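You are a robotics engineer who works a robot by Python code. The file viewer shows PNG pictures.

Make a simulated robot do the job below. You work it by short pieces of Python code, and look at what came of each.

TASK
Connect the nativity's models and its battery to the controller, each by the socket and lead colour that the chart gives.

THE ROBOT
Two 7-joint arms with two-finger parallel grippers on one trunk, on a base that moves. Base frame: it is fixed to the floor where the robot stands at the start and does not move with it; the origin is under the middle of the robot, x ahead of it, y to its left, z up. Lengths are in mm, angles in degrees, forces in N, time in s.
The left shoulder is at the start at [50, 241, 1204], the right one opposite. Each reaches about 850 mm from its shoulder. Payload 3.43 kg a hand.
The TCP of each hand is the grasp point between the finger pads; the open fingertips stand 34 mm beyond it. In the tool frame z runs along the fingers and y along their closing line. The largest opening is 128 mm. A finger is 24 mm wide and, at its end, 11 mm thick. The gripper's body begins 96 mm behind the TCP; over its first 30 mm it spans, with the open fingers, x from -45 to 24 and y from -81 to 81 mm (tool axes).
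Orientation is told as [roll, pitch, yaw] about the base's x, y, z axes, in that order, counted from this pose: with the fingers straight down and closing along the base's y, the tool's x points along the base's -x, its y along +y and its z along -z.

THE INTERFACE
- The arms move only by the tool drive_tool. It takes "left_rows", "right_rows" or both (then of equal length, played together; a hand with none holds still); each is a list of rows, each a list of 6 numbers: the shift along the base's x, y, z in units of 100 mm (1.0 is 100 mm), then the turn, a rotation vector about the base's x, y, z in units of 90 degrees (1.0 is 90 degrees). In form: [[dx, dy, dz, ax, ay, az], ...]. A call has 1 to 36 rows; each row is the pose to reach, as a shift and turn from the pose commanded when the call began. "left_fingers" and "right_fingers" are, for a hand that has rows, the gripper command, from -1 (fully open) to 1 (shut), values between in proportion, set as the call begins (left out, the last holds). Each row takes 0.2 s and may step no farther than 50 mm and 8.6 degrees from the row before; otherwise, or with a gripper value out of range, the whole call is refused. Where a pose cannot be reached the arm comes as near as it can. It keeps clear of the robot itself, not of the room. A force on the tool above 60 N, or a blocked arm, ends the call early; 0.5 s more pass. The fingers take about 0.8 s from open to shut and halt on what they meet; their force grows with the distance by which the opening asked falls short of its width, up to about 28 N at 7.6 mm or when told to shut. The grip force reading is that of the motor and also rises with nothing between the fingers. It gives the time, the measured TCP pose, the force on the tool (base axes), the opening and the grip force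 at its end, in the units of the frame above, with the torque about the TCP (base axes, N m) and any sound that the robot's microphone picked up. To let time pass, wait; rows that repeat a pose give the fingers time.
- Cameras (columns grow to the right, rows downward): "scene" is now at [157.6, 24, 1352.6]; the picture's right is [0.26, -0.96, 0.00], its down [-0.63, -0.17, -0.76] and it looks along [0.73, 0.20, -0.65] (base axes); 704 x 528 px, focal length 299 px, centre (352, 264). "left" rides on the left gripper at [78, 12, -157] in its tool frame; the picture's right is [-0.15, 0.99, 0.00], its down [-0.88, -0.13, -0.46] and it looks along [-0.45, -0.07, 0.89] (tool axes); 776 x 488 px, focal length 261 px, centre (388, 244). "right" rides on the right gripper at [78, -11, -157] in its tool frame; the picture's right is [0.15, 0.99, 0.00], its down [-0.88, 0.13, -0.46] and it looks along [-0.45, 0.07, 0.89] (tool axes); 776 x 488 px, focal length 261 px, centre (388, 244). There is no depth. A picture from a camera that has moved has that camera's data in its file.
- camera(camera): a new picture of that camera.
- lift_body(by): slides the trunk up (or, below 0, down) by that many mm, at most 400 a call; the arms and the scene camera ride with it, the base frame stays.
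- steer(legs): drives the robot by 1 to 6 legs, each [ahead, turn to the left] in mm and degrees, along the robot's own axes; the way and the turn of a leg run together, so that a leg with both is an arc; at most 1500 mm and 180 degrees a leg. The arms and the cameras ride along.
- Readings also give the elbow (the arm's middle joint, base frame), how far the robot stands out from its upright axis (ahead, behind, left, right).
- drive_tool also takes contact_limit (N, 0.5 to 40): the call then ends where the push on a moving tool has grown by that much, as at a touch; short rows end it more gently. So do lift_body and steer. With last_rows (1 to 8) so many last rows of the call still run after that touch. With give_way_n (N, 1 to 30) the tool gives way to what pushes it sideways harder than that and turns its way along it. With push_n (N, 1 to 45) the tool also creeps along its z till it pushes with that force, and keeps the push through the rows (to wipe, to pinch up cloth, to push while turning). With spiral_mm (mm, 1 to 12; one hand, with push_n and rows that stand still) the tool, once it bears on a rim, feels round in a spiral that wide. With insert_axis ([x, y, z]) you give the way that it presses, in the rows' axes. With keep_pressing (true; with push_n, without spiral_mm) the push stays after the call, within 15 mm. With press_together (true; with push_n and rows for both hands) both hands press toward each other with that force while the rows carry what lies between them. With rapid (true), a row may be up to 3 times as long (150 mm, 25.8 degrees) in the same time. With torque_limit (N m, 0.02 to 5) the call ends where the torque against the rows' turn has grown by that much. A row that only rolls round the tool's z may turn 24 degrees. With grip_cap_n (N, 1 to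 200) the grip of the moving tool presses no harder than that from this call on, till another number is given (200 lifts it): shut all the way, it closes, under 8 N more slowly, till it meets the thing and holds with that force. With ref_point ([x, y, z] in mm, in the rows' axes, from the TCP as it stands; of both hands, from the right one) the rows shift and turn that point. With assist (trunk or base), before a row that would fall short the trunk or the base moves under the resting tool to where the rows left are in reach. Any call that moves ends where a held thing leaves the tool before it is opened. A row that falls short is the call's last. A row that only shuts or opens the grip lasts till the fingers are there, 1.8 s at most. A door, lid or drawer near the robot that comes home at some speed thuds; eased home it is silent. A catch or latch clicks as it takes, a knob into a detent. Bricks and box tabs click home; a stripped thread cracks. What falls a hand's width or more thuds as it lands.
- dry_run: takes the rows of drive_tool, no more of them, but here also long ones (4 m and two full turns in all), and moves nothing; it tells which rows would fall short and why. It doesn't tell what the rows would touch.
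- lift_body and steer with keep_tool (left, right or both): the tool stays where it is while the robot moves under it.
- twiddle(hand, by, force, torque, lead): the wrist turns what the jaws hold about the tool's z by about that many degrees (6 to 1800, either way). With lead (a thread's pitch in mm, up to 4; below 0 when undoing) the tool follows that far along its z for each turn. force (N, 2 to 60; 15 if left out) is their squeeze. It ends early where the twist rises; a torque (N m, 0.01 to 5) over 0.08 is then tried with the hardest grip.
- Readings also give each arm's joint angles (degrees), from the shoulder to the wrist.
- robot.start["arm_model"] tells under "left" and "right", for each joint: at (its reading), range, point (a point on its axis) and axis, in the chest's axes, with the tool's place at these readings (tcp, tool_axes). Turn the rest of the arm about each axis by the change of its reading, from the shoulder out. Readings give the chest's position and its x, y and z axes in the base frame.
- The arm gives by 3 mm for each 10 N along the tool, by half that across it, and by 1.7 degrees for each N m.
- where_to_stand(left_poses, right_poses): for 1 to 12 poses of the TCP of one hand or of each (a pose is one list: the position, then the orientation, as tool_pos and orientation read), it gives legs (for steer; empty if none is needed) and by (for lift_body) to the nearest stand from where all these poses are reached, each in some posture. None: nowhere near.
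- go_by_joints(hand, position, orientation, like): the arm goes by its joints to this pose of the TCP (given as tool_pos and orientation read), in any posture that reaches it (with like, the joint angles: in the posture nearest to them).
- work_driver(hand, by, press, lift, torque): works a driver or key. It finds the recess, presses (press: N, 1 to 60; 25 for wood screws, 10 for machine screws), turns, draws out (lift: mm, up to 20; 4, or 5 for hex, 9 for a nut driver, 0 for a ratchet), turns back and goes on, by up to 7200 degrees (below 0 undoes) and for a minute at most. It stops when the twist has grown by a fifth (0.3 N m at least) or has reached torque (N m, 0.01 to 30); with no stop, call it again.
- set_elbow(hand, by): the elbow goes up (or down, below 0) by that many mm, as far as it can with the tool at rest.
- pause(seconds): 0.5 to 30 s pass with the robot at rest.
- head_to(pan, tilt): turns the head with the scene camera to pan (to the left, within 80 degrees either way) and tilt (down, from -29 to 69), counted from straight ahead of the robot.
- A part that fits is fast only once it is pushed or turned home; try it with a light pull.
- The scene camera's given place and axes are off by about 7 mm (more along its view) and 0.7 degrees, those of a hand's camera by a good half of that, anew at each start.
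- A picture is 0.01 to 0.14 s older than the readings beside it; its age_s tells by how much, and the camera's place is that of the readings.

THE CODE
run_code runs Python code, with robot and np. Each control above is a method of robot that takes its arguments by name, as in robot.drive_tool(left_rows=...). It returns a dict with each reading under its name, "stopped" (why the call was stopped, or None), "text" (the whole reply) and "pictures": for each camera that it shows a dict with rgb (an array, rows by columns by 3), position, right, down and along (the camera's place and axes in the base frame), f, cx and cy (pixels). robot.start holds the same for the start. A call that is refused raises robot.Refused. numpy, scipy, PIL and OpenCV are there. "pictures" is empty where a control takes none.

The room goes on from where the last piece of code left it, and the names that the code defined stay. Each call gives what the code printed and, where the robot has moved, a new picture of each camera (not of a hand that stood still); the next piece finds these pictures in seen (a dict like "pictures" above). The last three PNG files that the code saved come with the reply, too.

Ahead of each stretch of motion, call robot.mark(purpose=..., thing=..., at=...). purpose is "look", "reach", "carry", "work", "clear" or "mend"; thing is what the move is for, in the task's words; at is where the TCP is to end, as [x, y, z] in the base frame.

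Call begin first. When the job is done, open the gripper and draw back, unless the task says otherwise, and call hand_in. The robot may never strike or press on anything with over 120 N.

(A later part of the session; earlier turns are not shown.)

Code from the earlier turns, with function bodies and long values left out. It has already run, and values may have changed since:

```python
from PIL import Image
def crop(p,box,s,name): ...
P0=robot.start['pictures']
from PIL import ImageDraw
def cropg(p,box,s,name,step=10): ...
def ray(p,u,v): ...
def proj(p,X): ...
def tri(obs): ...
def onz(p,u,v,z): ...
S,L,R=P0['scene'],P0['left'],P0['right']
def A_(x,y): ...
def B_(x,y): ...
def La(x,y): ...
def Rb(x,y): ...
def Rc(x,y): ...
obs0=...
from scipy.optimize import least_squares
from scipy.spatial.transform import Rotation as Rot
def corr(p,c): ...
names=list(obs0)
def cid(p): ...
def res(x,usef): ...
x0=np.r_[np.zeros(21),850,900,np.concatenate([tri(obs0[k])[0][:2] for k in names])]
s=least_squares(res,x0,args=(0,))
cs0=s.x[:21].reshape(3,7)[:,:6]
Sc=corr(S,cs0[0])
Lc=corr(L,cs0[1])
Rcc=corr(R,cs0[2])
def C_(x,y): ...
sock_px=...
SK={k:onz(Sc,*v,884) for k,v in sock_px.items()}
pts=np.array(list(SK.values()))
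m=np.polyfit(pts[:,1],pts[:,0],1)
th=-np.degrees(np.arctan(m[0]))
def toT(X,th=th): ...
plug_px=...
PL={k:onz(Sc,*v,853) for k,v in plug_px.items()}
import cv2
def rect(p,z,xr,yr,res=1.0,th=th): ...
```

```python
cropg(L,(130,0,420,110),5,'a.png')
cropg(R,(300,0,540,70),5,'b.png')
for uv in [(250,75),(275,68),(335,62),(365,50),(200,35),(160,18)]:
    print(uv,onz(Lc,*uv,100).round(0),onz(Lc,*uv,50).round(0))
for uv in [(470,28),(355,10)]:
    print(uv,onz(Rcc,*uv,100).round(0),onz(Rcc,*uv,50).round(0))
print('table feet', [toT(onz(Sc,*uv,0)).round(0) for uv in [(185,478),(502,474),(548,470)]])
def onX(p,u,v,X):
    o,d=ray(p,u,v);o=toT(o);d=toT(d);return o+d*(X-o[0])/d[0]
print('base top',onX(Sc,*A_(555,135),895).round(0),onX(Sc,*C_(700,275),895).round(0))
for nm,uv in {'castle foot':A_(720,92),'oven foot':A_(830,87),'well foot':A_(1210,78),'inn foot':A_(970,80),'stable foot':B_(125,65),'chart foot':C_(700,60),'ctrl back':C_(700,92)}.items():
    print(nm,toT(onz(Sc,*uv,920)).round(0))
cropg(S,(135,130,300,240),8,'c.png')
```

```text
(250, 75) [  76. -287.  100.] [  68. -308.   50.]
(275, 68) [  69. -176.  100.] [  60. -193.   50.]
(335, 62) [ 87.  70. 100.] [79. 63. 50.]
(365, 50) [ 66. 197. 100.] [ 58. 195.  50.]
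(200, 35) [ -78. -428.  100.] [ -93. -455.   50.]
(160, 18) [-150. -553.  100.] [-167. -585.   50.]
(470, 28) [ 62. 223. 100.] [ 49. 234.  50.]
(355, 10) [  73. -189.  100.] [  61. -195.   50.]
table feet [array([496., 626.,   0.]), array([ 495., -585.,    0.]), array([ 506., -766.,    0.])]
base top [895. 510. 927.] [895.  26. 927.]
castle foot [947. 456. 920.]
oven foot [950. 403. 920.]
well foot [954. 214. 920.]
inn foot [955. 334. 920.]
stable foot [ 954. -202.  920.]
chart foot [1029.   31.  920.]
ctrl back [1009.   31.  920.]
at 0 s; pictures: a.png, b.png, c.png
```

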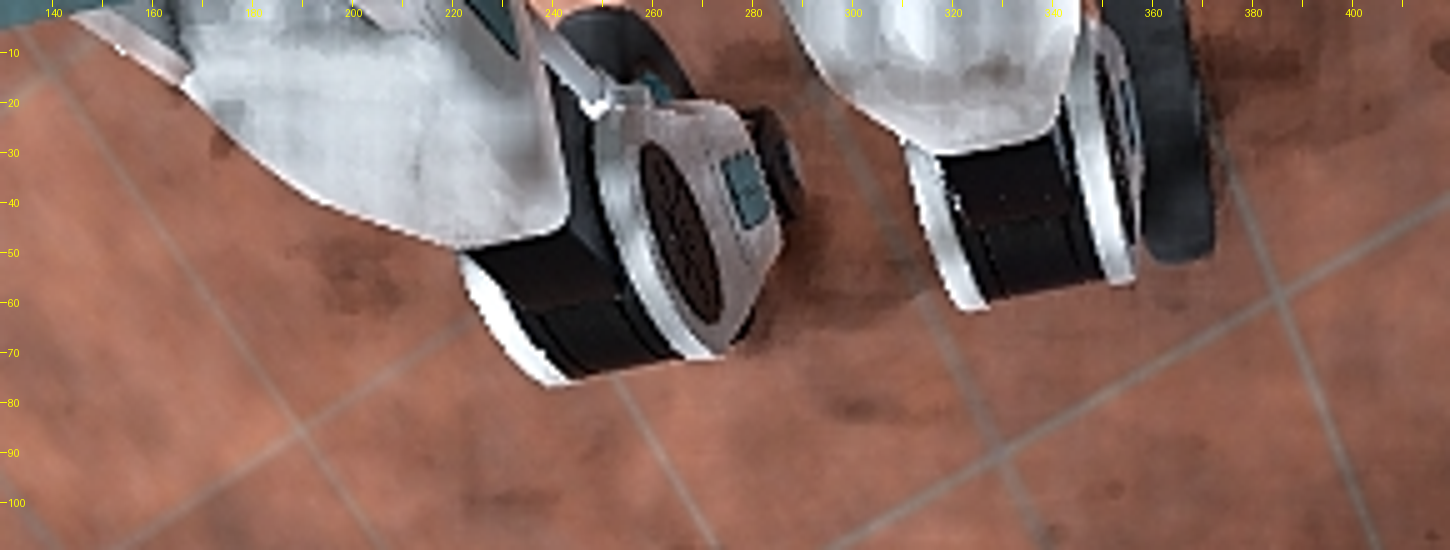

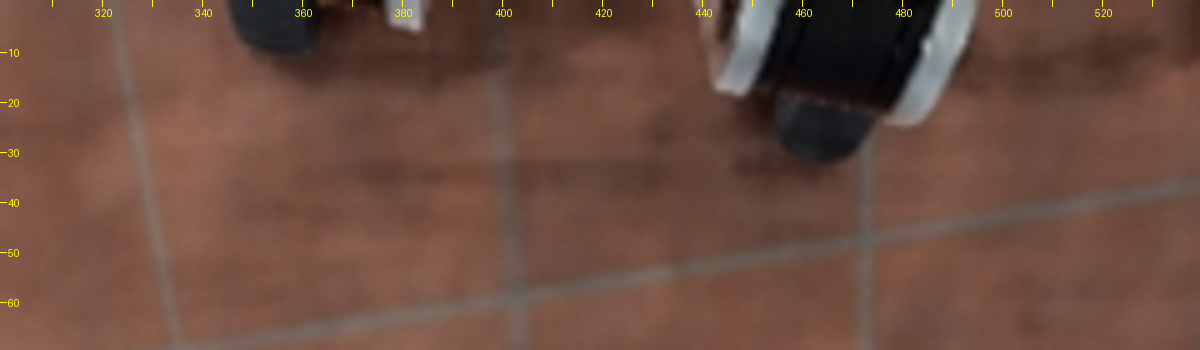

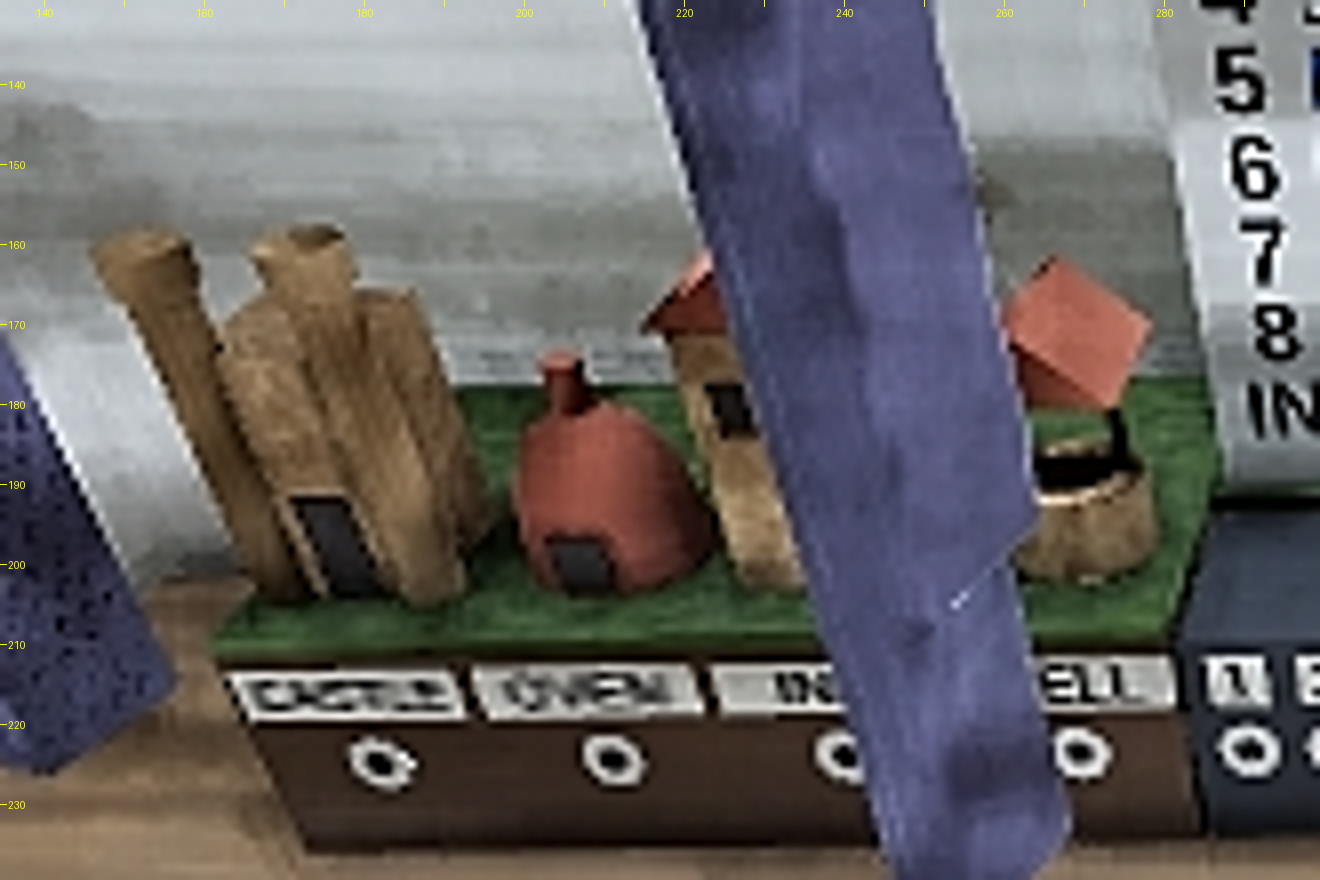

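```python
AM=robot.start['arm_model']
R0=np.diag([-1.,1,-1])
def Rz(a): return Rot.from_euler('z',a,degrees=True).as_matrix()
def Ry(a): return Rot.from_euler('y',a,degrees=True).as_matrix()
def Rx(a): return Rot.from_euler('x',a,degrees=True).as_matrix()
def ori2R(o): return Rz(o[2])@Ry(o[1])@Rx(o[0])@R0
def R2ori(M): return Rot.from_matrix(M@R0.T).as_euler('xyz',degrees=True)
def rodr(a,t):
    K=np.array([[0,-a[2],a[1]],[a[2],0,-a[0]],[-a[1],a[0],0]]);return np.eye(3)+np.sin(t)*K+(1-np.cos(t))*K@K
def fk(h,q,full=False):
    m=AM[h];M=np.eye(3);t=np.zeros(3);ps=[];ax=[]
    for i in range(7):
        a=np.array(m['axis'][i]);a=a/np.linalg.norm(a);p=np.array(m['point'][i])
        ps.append(M@p+t);ax.append(M@a)
        Ri=rodr(a,np.radians(q[i]-m['at'][i]))
        t=t+M@(p-Ri@p);M=M@Ri
    P=M@np.array(m['tcp'])+t;Rt=M@np.array(m['tool_axes']).T
    return (P,Rt,np.array(ps),np.array(ax)) if full else (P,Rt)
def ik(h,P,Rt,q0,n=150):
    rg=np.array(AM[h]['range']);q=np.array(q0,float)
    for it in range(n):
        p,r,ps,ax=fk(h,q,True)
        e=np.r_[(P-p)/300,Rot.from_matrix(Rt@r.T).as_rotvec()]
        J=np.vstack([np.cross(ax,p-ps).T/300,ax.T])
        Ji=J.T@np.linalg.inv(J@J.T+1e-3*np.eye(6))
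        mid=rg.mean(1);hw=(rg[:,1]-rg[:,0])/2
        g=-((q-mid)/hw)**5*0.15*(it<n-30)
        dq=np.degrees(Ji@e+(np.eye(7)-Ji@J)@g);dq*=min(1,12/np.abs(dq).max())
        q=np.clip(q+dq,rg[:,0],rg[:,1])
        if np.abs(dq).max()<0.02 and np.linalg.norm(e)<1e-3:break
    p,r=fk(h,q)
    return q,np.linalg.norm(P-p),np.degrees(np.linalg.norm(Rot.from_matrix(Rt@r.T).as_rotvec())),np.minimum(q-rg[:,0],rg[:,1]-q).min()
print(tri([(Lc,(324,61)),(Rcc,(445,18))]))
print('right gripper body',[ (proj(Sc,np.array([440-24,-17.7+y,1130+z]))).round(0) for y,z in [(81,96),(-81,96),(81,126),(-81,126),(75,160),(-75,160)]])
SKT={k:toT(v) for k,v in SK.items()};PLT={k:toT(v) for k,v in PL.items()}
def poseT(plug,yaw,tilt):
    Rt=ori2R([0,-tilt,yaw]);return plug-Rt[:,2]*27,Rt
qs={'left':AM['left']['at'],'right':AM['right']['at']}
for adv,cz,tilt in [(200,1204,30),(240,1204,30),(240,1150,30),(200,1150,40)]:
    print('---',adv,cz,tilt)
    for h,ks in (('left',['CASTLE','1','8','IN']),('right',['2','4','STAR','BATTERY'])):
        for k in ks:
            P,Rt=poseT(SKT[k]-[15,0,0],0,tilt);q,e,a,mg=ik(h,P-[adv,0,cz],Rt,qs[h]);print(h,k,q.round(0),round(e,1),round(a,1),round(mg))
    for h,ks in (('left',['w9L','b7L','w1L','w3L']),('right',['w9R','r6R','b7R','w1R','w3R'])):
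        for k in ks:
            P,Rt=poseT(PLT[k],90 if h=='left' else -90,tilt);q,e,a,mg=ik(h,P-[adv,0,cz],Rt,qs[h]);print(h,k,q.round(0),round(e,1),round(a,1),round(mg))
```

```text
(array([131.17185412,  85.39404991, 418.34610232]), [array([0.3, 0.6]), array([-0. , -0.9])])
right gripper body [array([382., 189.]), array([571., 211.]), array([384., 158.]), array([589., 177.]), array([393., 117.]), array([603., 131.])]
--- 200 1204 30
left CASTLE [-66. 142.  21.  58. 148. -27. -12.] 61.0 5.1 0
left 1 [-66. 147.  48.  80.  80. -41.  70.] 156.5 15.9 0
left 8 [-66. 147.  61.  82.  70. -56.  95.] 364.1 37.1 0
left IN [-66. 147.  62.  82.  70. -58.  98.] 395.7 40.3 0
right 2 [ 80. -23. -74.   2.  49. -57.  41.] 145.6 8.6 0
right 4 [ 76. -11. -81.  40.  48. -69.  56.] 0.0 0.0 12
right STAR [ 70.  37. -75.  76.  55. -65.  41.] 0.0 0.0 50
right BATTERY [ 67.  50. -63.  49.  75. -58.  -5.] 0.0 0.0 47
left w9L [-66. 147.  47.  61.  99. -77. 137.] 229.4 28.9 0
left b7L [-65. 133.  18.  79.  90. -56. 119.] 0.1 0.0 1
left w1L [-66. 147.  49. 132.  83. -84. 172.] 73.2 12.1 0
left w3L [-47. 114.  11. 116.  65. -70. 141.] 0.1 0.0 19
right w9R [ 75.  23. -76.  24.  47. -82.  95.] 0.0 0.0 22
right r6R [ 67.  67. -82.  89.  54. -90. 116.] 0.0 0.0 25
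right b7R [  85.   12. -106.   76.   77.  -99.  156.] 0.0 0.0 16
right w1R [ 46.  90. -73. 128.  50. -90. 136.] 0.0 0.0 16
right w3R [  69.   33.  -92.  116.   66. -115.  172.] 4.5 2.6 0
--- 240 1204 30
left CASTLE [-66. 132.  26.  71. 123. -25.   5.] 5.4 0.5 0
left 1 [-66. 147.  48.  89.  73. -43.  78.] 116.9 12.4 0
left 8 [-66. 147.  62.  88.  68. -59. 100.] 337.5 35.7 0
left IN [-66. 147.  63.  88.  67. -61. 103.] 370.3 39.2 0
right 2 [ 76. -19. -84.  38.  47. -71.  63.] 0.1 0.0 4
right 4 [ 76.  -4. -85.  58.  47. -74.  66.] 0.0 0.0 19
right STAR [ 69.  43. -76.  88.  53. -67.  47.] 0.0 0.0 48
right BATTERY [ 64.  60. -65.  64.  76. -56.   3.] 0.0 0.0 59
left w9L [-66. 147.  47.  70.  96. -77. 142.] 188.9 24.9 0
left b7L [-59. 128.  15.  89.  82. -57. 125.] 0.1 0.0 7
left w1L [-66. 147.  50. 139.  82. -87. 172.] 86.2 18.8 0
left w3L [  3.  87. -27. 123.  50. -91. 130.] 0.0 0.0 21
right w9R [ 74.  38. -84.  51.  53. -88. 107.] 0.0 0.0 27
right r6R [ 63.  73. -79.  98.  53. -90. 119.] 0.0 0.0 25
right b7R [  87.   15. -109.   87.   80.  -99.  164.] 0.0 0.0 8
right w1R [ 43.  96. -76. 135.  48. -86. 140.] 0.0 0.0 9
right w3R [  66.   33.  -91.  124.   65. -115.  172.] 18.8 10.1 0
--- 240 1150 30
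left CASTLE [-60. 129.  30.  73. 116. -34.   8.] 0.1 0.0 6
left 1 [-66. 147.  54.  89.  78. -50.  71.] 77.2 8.4 0
left 8 [-66. 147.  66.  87.  73. -63.  93.] 312.7 33.4 0
left IN [-66. 147.  67.  87.  72. -65.  96.] 346.7 37.0 0
right 2 [ 83. -17. -85.  42.  54. -75.  63.] 0.1 0.0 6
right 4 [ 83.  -3. -87.  61.  55. -77.  67.] 0.0 0.0 20
right STAR [ 77.  45. -79.  90.  59. -71.  47.] 0.0 0.0 44
right BATTERY [ 71.  62. -66.  67.  77. -62.   4.] 0.0 0.0 53
left w9L [-66. 147.  52.  70.  96. -84. 139.] 159.1 21.5 0
left b7L [-49. 125.  15.  92.  83. -65. 120.] 0.0 0.0 17
left w1L [-66. 147.  54. 142.  91. -88. 172.] 27.1 20.3 0
left w3L [ -28.   82.   17.  127.   53. -102.  123.] 0.1 0.0 13
right w9R [ 83.  40. -90.  56.  59. -92. 107.] 0.0 0.0 23
right r6R [ 74.  76. -84. 101.  58. -95. 117.] 0.0 0.0 20
right b7R [  99.   14. -114.   90.   91.  -97.  164.] 0.0 0.0 8
right w1R [ 46. 101. -68. 139.  57. -91. 135.] 0.0 0.0 5
right w3R [ 112.   23. -126.  127.   95.  -86.  172.] 0.1 14.9 0
--- 200 1150 40
left CASTLE [-64. 130.  30.  72. 114. -21.  11.] 0.1 0.0 2
left 1 [-66. 147.  51.  89.  62. -44.  84.] 102.8 10.5 0
left 8 [-66. 147.  64.  88.  59. -63. 103.] 341.2 34.9 0
left IN [-66. 147.  65.  88.  58. -65. 106.] 376.0 38.5 0
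right 2 [ 79. -19. -83.  40.  40. -69.  65.] 0.1 0.0 4
right 4 [ 78.  -4. -83.  59.  39. -73.  68.] 0.0 0.0 19
right STAR [ 71.  43. -74.  88.  47. -64.  49.] 0.0 0.0 51
right BATTERY [ 66.  60. -64.  65.  75. -50.   3.] 0.0 0.0 63
left w9L [-66. 147.  52.  61.  92. -89. 140.] 233.9 30.9 0
left b7L [-60. 134.  21.  85.  79. -68. 128.] 0.1 0.0 6
left w1L [-66. 147.  54. 131.  93. -94. 172.] 54.9 11.6 0
left w3L [-45. 119.  13. 121.  64. -82. 147.] 0.1 0.0 21
right w9R [ 78.  25. -82.  35.  43. -91. 102.] 0.0 0.0 24
right r6R [ 77.  65. -90.  94.  49. -99. 120.] 0.0 0.0 16
right b7R [  95.    4. -116.   72.   87. -104.  156.] 0.0 0.0 11
right w1R [  56.   86.  -78.  134.   47. -107.  139.] 0.0 0.0 8
right w3R [ 126.   -6. -147.  114.  115.  -67.  172.] 1.9 3.3 0
at 0 s; pictures: none, as the robot has not moved
```

```python
from scipy.optimize import minimize
def ikbest(h,P,Rt,q0):
    rg=np.array(AM[h]['range'])
    q,e,a,mg=ik(h,P,Rt,q0,60)
    def eq(x):
        p,r=fk(h,x[:7]);return np.r_[(P-p)/10,np.degrees(Rot.from_matrix(Rt@r.T).as_rotvec())]
    cons=[{'type':'eq','fun':eq},{'type':'ineq','fun':lambda x:np.r_[x[:7]-rg[:,0]-x[7],rg[:,1]-x[:7]-x[7]]}]
    s=minimize(lambda x:-x[7],np.r_[q,mg],constraints=cons,method='SLSQP',options={'maxiter':40,'ftol':1e-2})
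    return s.x[:7],(s.x[7] if np.abs(eq(s.x)).max()<0.1 else -99)
qn=[75,40,-80,80,55,-70,80]
import time
t0=time.time()
tests=[('left',k,0) for k in['CASTLE','IN']]+[('right',k,0) for k in['2','BATTERY']]+[('left',k,90) for k in['w9L','r6L','w1L','b2L']]+[('right',k,-90) for k in['w9R','b7R','k5R','w3R','w1R']]
print([t[1] for t in tests])
for adv,cz,tilt in [(180,1204,30),(210,1204,30),(210,1150,30),(240,1204,30),(210,1204,20),(240,1204,20),(240,1150,20),(240,1100,20),(260,1150,20),(240,1150,25),(210,1100,30)]:
    out=[]
    for h,k,yw in tests:
        P,Rt=poseT(SKT[k]-[15,0,0] if yw==0 else PLT[k],yw,tilt)
        out.append(round(ikbest(h,P-[adv,0,cz],Rt,qn)[1]))
    print(adv,cz,tilt,out)
print(time.time()-t0)
```

```text
['CASTLE', 'IN', '2', 'BATTERY', 'w9L', 'r6L', 'w1L', 'b2L', 'w9R', 'b7R', 'k5R', 'w3R', 'w1R']
180 1204 30 [46, -99, -99, 36, -99, 14, -6, 10, -99, 20, 11, 1, 19]
210 1204 30 [59, 0, -99, 51, 28, 10, -10, 7, 32, 14, 7, -3, 14]
210 1150 30 [59, 3, -3, 54, 26, 8, -15, 6, 33, 14, 6, -6, 10]
240 1204 30 [64, 8, 4, 62, 28, 5, -14, 5, 36, 10, 3, -7, 9]
210 1204 20 [42, -99, -99, 30, 33, 13, -3, 10, 26, 17, 12, 3, 17]
240 1204 20 [54, -7, -99, 48, 32, 9, -7, 4, 38, 13, 9, -1, 12]
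240 1150 20 [50, -1, -99, 49, 30, 7, -12, 1, 34, 11, 6, -5, 9]
240 1100 20 [45, -2, -99, 45, 27, 7, -17, 0, 31, 12, 6, -7, 8]
260 1150 20 [49, 5, 1, 50, 30, 3, -16, -3, 34, 7, 2, -8, 6]
240 1150 25 [54, 6, 1, 54, 28, 5, -17, 1, 33, 10, 3, -8, 7]
210 1100 30 [54, 3, -3, 54, 23, 10, -1, 6, 30, 18, 7, 3, 8]
19.4891197681427
at 0 s; pictures: none, as the robot has not moved
```

```python
def toolpose(r,h): return np.array(r[h+'_tool_pos'],float),ori2R(r[h+'_orientation'])
def overlay(p,box,s,pts,name,lines=None):
    im=cropg(p,box,s,name);d=ImageDraw.Draw(im)
    for X in pts:
        u,v=proj(p,X);x=(u-box[0]+.5)*s;y=(v-box[1]+.5)*s
        d.ellipse([x-3,y-3,x+3,y+3],outline=(0,255,0))
    im.save(name);return im
def tippts(r,h):
    P,M=toolpose(r,h);w=r[h+'_opening']/2
    return [P+M@np.array([x,sg*y,z]) for x in(-12,12) for sg in(-1,1) for y in(w,w+11) for z in (34,0)]
pts=tippts(robot.start,'left')+tippts(robot.start,'right')
overlay(Sc,(100,150,560,310),3.4,pts,'a.png')
overlay(Lc,(230,170,560,300),4.6,pts,'b.png')
overlay(Rcc,(220,170,550,300),4.6,pts,'c.png')
```

```text
at 0 s; pictures: a.png, b.png, c.png
```

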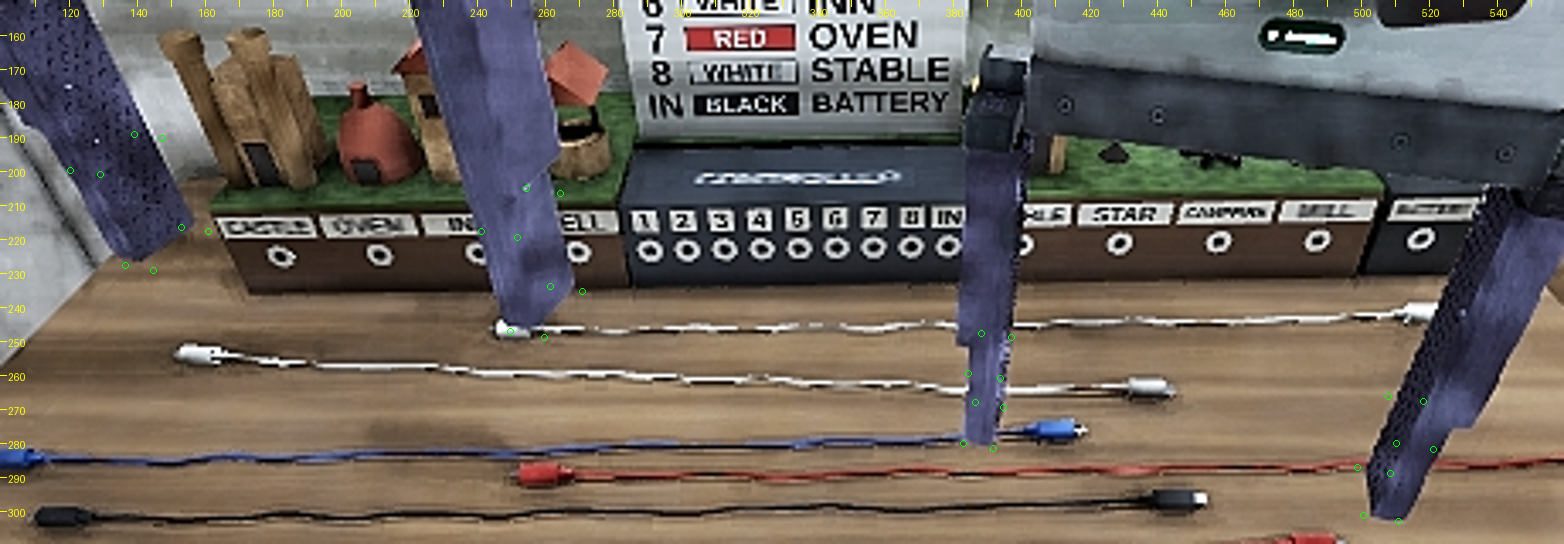

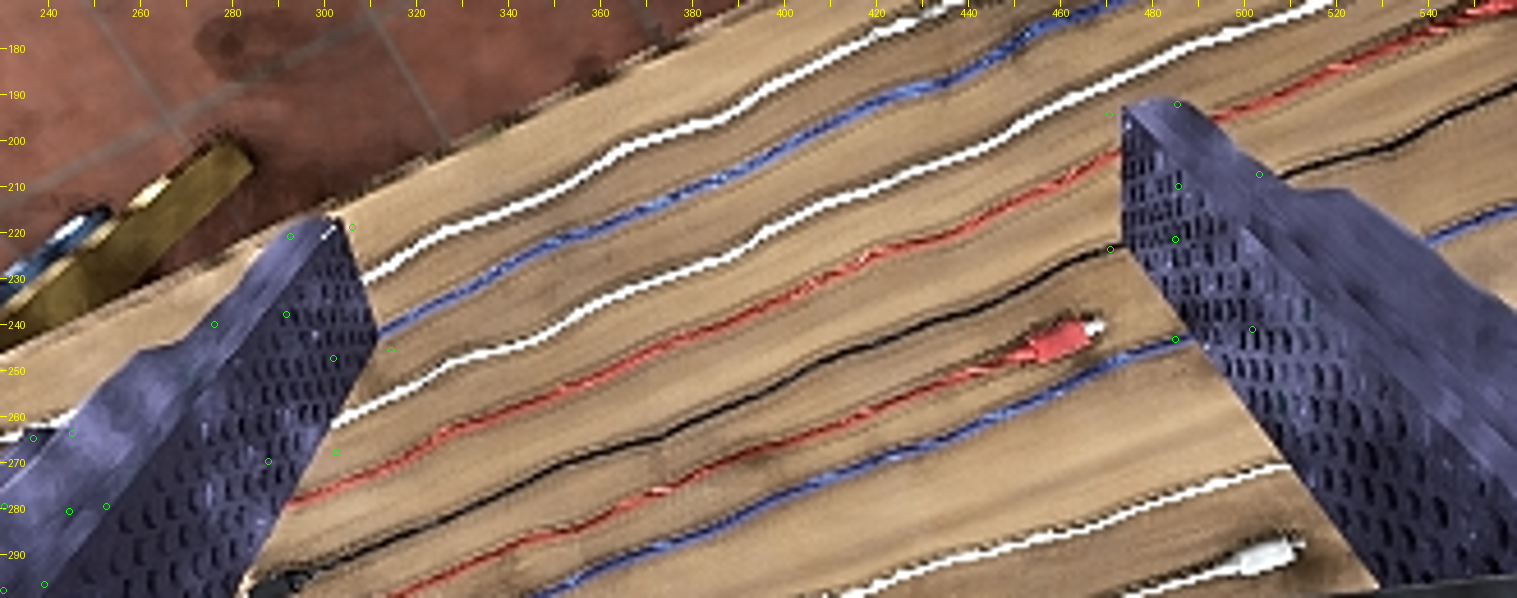

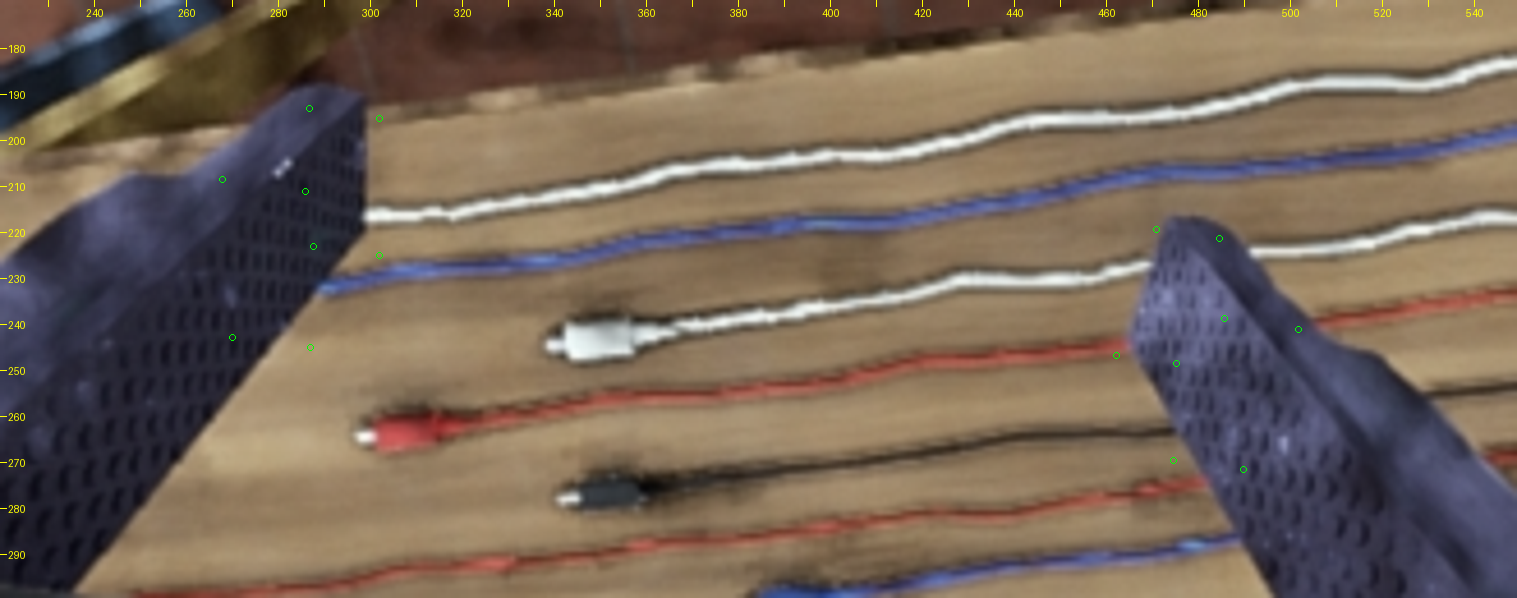

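```python
print('left wall foot',toT(onz(Lc,683,5,0)).round(0),toT(onz(Lc,683,35,0)).round(0),toT(onz(Sc,2,412,0)).round(0),toT(onz(Sc,24,383,0)).round(0))
X,r=tri([(Sc,A_(345,230)),(Lc,(690,259))]);print(toT(X),r)
print('table back',toT(onz(Sc,*A_(540,78),845)))
def fromT(X,th_=None):
    t=np.radians(th if th_ is None else th_);c,s_=np.cos(t),np.sin(t);return np.array([c*X[0]-s_*X[1],s_*X[0]+c*X[1],X[2]])
def pose6(P,M): return list(np.round(P,1))+list(np.round(R2ori(M),2))
def pz(k,yw,tilt,d):
    P,M=poseT(k-d,yw,tilt);return pose6(fromT(P),Rz(th)@M)
r=robot.where_to_stand(left_poses=[pz(SKT[k],0,30,[15,0,0]) for k in('CASTLE','1','IN')]+[pz(PLT[k],90,30,[0,0,0]) for k in ('w9L','b7L')],
   right_poses=[pz(SKT[k],0,30,[15,0,0]) for k in('2','STAR','BATTERY')]+[pz(PLT[k],-90,30,[0,0,0]) for k in ('w9R','b7R')])
print(r['text'])
```

```text
left wall foot [ 509. 1393.    0.] [ 617. 1398.    0.] [ 754. 1557.    0.] [ 891. 1572.    0.]
[896.96994438 642.34743674 872.99298984] [array([-1.6,  0.6]), array([-1.6,  1.5])]
table back [1103.25312154  653.0632082   845.        ]
legs: None
by: None
at 0 s; pictures: scene
```

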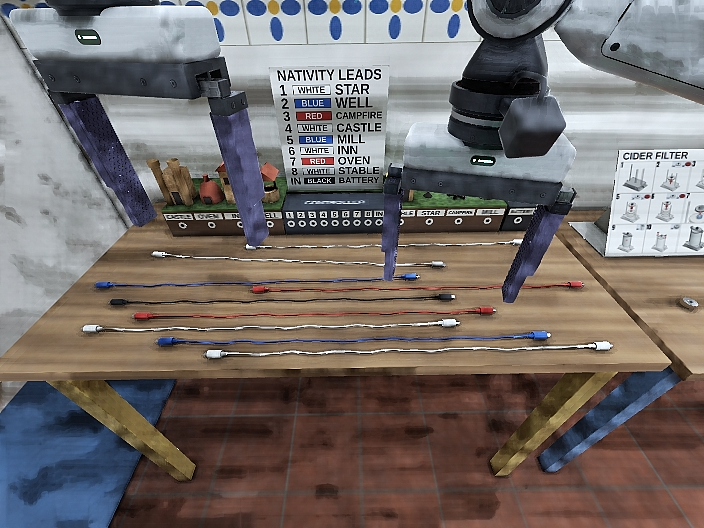

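```python
def wts(l,r_,tilt=30):
    f=lambda k:(pz(SKT[k],0,tilt,[15,0,0]) if k in SKT else pz(PLT[k],90 if k[-1]=='L' else -90,tilt,[0,0,0]))
    r=robot.where_to_stand(left_poses=[f(k) for k in l],right_poses=[f(k) for k in r_])
    print(l,r_,r['text'].replace('\n',' '))
wts(['w9L','1'],['w9R','STAR'])
wts(['w8L','CASTLE'],['w8R','4'])
wts(['w9L','1','w8L','CASTLE'],['w9R','STAR','w8R','4'])
wts(['b7L','5'],['b7R','MILL'])
wts(['WELL'],['2'])
wts(['IN'],['BATTERY'])
wts(['w3L'],['w3R'])
wts(['w1L'],['w1R'])
```

```text
['w9L', '1'] ['w9R', 'STAR'] legs: [[0.0, 14.0], [309.2, 0.0], [0.0, 1.0]] by: -100.0
['w8L', 'CASTLE'] ['w8R', '4'] legs: [[0.0, 45.0], [318.2, 0.0], [0.0, -30.0]] by: 0.0
['w9L', '1', 'w8L', 'CASTLE'] ['w9R', 'STAR', 'w8R', '4'] legs: [[0.0, 26.6], [335.4, 0.0], [0.0, -11.6]] by: 0.0
['b7L', '5'] ['b7R', 'MILL'] legs: [[300.0, 0.0], [0.0, 15.0]] by: 0.0
['WELL'] ['2'] legs: [[0.0, 26.6], [335.4, 0.0], [0.0, -11.6]] by: 0.0
['IN'] ['BATTERY'] legs: [[0.0, -26.6], [335.4, 0.0], [0.0, 41.6]] by: 0.0
['w3L'] ['w3R'] legs: [[150.0, 0.0]] by: 0.0
['w1L'] ['w1R'] legs: [[75.0, 0.0]] by: 0.0
at 0 s; pictures: scene
```

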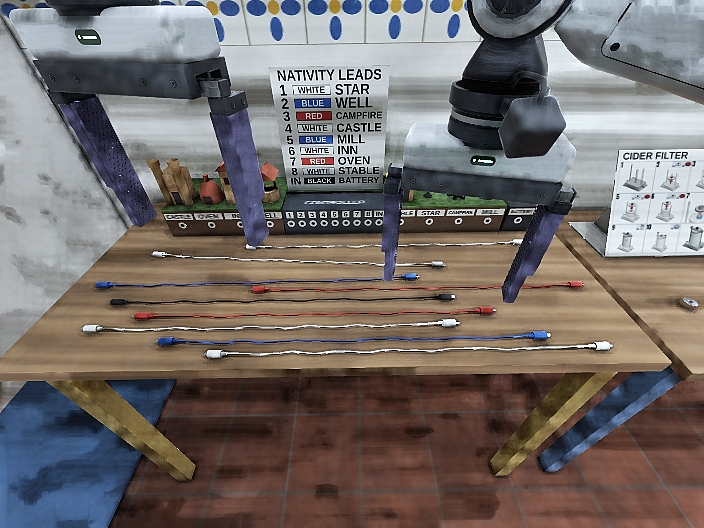

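```python
LOG=[]
def keep(r,tag=''):
    global last
    last=r;LOG.append((tag,r));return r
robot.mark(purpose='look',thing='leads and sockets on the table',at=[440,-18,1130])
r=keep(robot.head_to(pan=0,tilt=54),'head');print(r['text'])
print(r['pictures'].keys())
```

```text
time: 1.2
left_tool_pos: [365.3, 245.7, 1213.1]
left_orientation: [0.1, 0.0, 0.2]
left_ft_force: [-1.7, 0.2, 0.9]
left_moment: [0.01, 0.0, 0.02]
left_opening: 127.9
left_gripper_force: 0.1
left_joint angles: [-26.5, 132.5, 56.5, 105.9, 132.1, -97.2, 48.7]
left_elbow: [163.0, 459.0, 1395.9]
right_tool_pos: [440.0, -17.7, 1130.1]
right_orientation: [-0.1, -0.1, 0.0]
right_ft_force: [-0.2, -0.1, 0.4]
right_moment: [0.02, 0.0, 0.01]
right_opening: 128.2
right_gripper_force: 0.0
right_joint angles: [105.3, 13.1, -80.4, 84.7, 104.1, -104.1, 74.7]
right_elbow: [343.2, -293.8, 1291.4]
trunk travel left (down, up): [-375.0, 26.0]
robot x, y, heading: [-3.1, 2.4, -0.0]
stands out: [485.0, 280.0, 531.0, 354.0]
chest position: [-0.5, -0.5, 1204.7]
chest axes: [[1.0, 0.0, 0.0], [0.0, 1.0, 0.0], [0.0, 0.0, 1.0]]
head pan, tilt: [-0.1, 54.0]
dict_keys([])
at 1 s; pictures: scene
```

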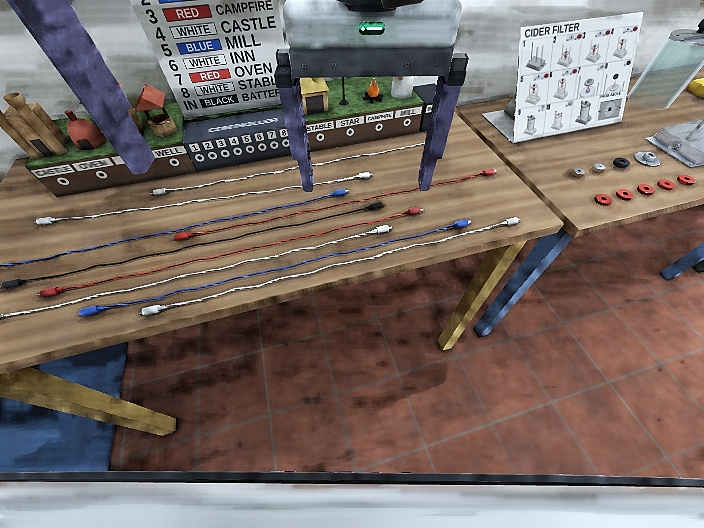

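```python
S1=seen['scene'];print({k:v for k,v in S1.items() if k!='rgb'})
for z in (800,845,950,1100):
    print(z,[onz(Lc,u,0,z).round(0)[:2] for u in (0,60,130,165,230,290,350)])
cropg(L,(0,0,300,90),5,'a.png')
```

```text
{'position': array([ 1.4800e+02, -1.0000e-01,  1.3328e+03]), 'right': array([-0.0015, -1.    ,  0.    ]), 'down': array([-0.8087,  0.0012, -0.5883]), 'along': array([ 0.5883, -0.0009, -0.8087]), 'f': 298.9, 'cx': 352.0, 'cy': 264.0, 'age_s': 0.034}
800 [array([  29., -358.]), array([  44., -259.]), array([  62., -143.]), array([ 71., -86.]), array([88., 21.]), array([103., 120.]), array([118., 219.])]
845 [array([  49., -309.]), array([  63., -218.]), array([  80., -112.]), array([ 88., -59.]), array([103.,  40.]), array([117., 131.]), array([132., 222.])]
950 [array([  97., -196.]), array([ 108., -123.]), array([121., -38.]), array([128.,   5.]), array([140.,  83.]), array([151., 156.]), array([163., 229.])]
1100 [array([165., -34.]), array([172.,  13.]), array([181.,  67.]), array([185.,  95.]), array([193., 146.]), array([200., 192.]), array([207., 239.])]
at 1 s; pictures: a.png
```

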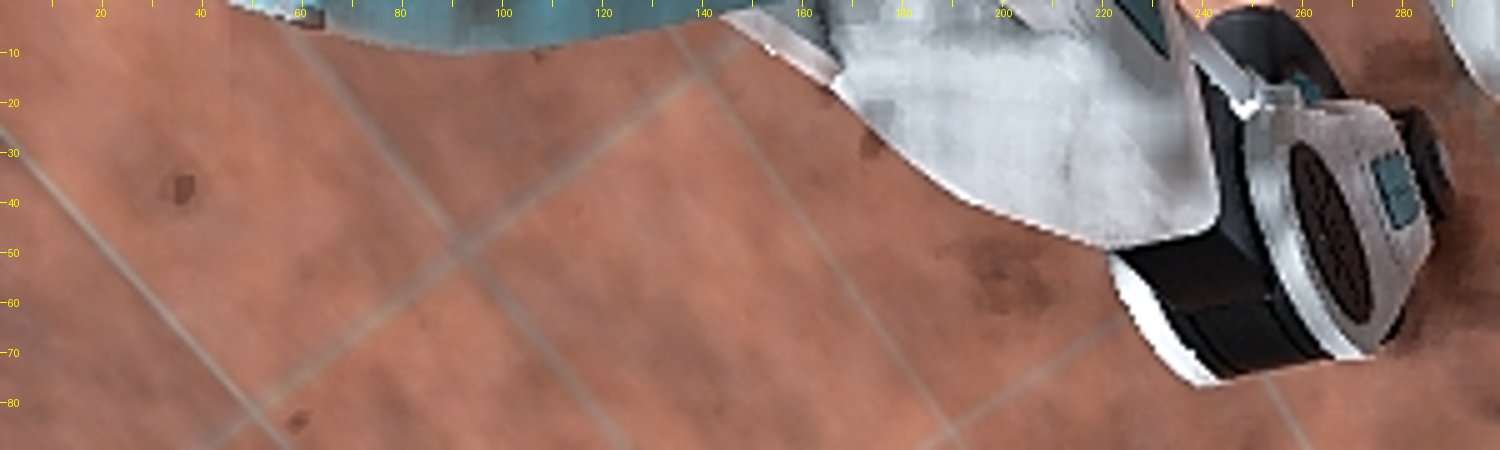

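```python
LOG.append(('S1',{'pictures':{'scene':S1}}))
robot.mark(purpose='reach',thing='rearmost white lead',at=[680,180,1130])
r=keep(robot.steer(legs=[[40,16.2],[225,0]]),'steer');print(r['text']);print(r['pictures'].keys())
print(toT(np.array(r['robot x, y, heading'])))
```

```text
time: 3.7
left_tool_pos: [541.3, 409.0, 1211.7]
left_orientation: [0.0, 0.2, 16.5]
left_ft_force: [0.5, -0.6, 0.2]
left_moment: [-0.01, 0.08, -0.02]
left_opening: 127.9
left_gripper_force: 0.1
left_joint angles: [-26.5, 132.6, 56.5, 105.8, 132.2, -97.2, 48.7]
left_elbow: [280.0, 553.8, 1399.6]
right_tool_pos: [688.2, 177.0, 1128.0]
right_orientation: [-0.1, 0.2, 16.4]
right_ft_force: [0.2, -0.1, -0.6]
right_moment: [-0.05, 0.05, 0.0]
right_opening: 128.2
right_gripper_force: 0.1
right_joint angles: [105.3, 13.1, -80.3, 84.7, 104.1, -104.2, 74.6]
right_elbow: [669.7, -113.7, 1290.0]
trunk travel left (down, up): [-375.0, 26.0]
robot x, y, heading: [257.0, 67.0, 16.7]
stands out: [488.0, 280.0, 531.0, 354.0]
chest position: [260.3, 69.7, 1203.0]
chest axes: [[0.9593, 0.2825, -0.0026], [-0.2825, 0.9593, 0.0001], [0.0025, 0.0006, 1.0]]
head pan, tilt: [-0.1, 54.0]
dict_keys([])
[265.48629792  -7.41792525  16.7       ]
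at 4 s; pictures: scene, right, left
```

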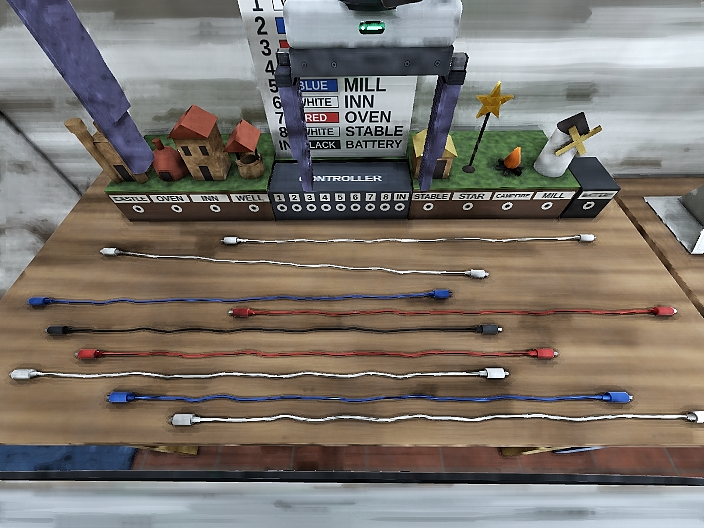

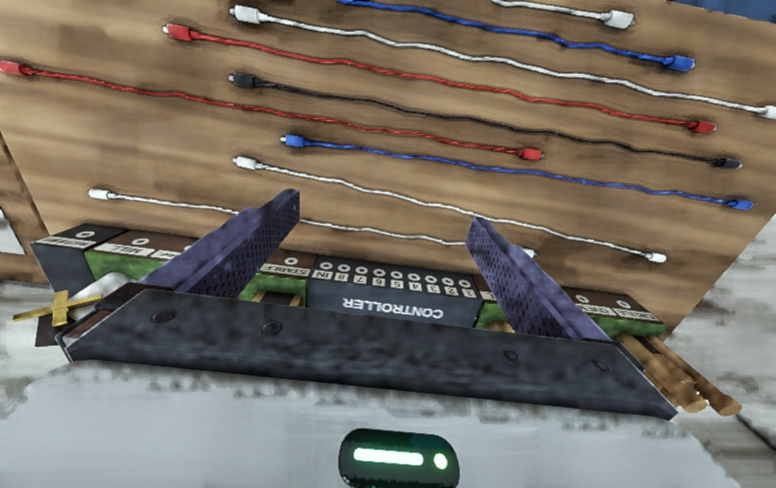

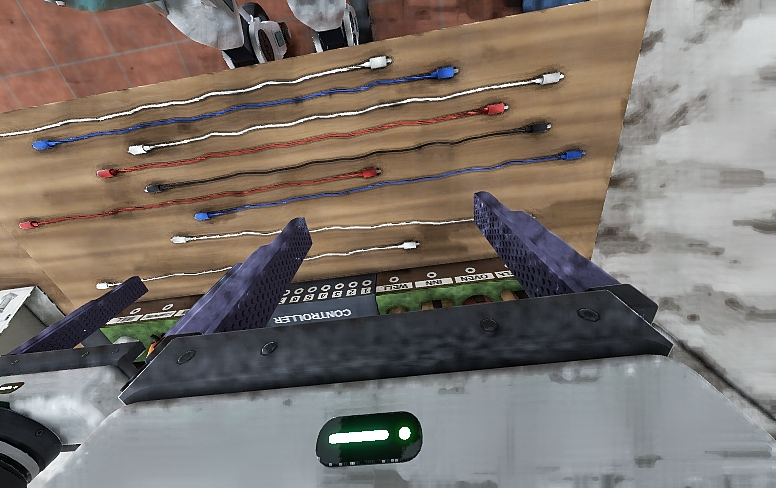

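```python
V1={k:dict(v) for k,v in seen.items()};LOG.append(('V1',{'pictures':V1}))
cropg(V1['scene'],(100,175,370,260),5.6,'a.png')
cropg(V1['scene'],(360,175,630,260),5.6,'b.png')
cropg(V1['right'],(220,0,400,180),7,'c.png')
```

```text
at 4 s; pictures: a.png, b.png, c.png
```

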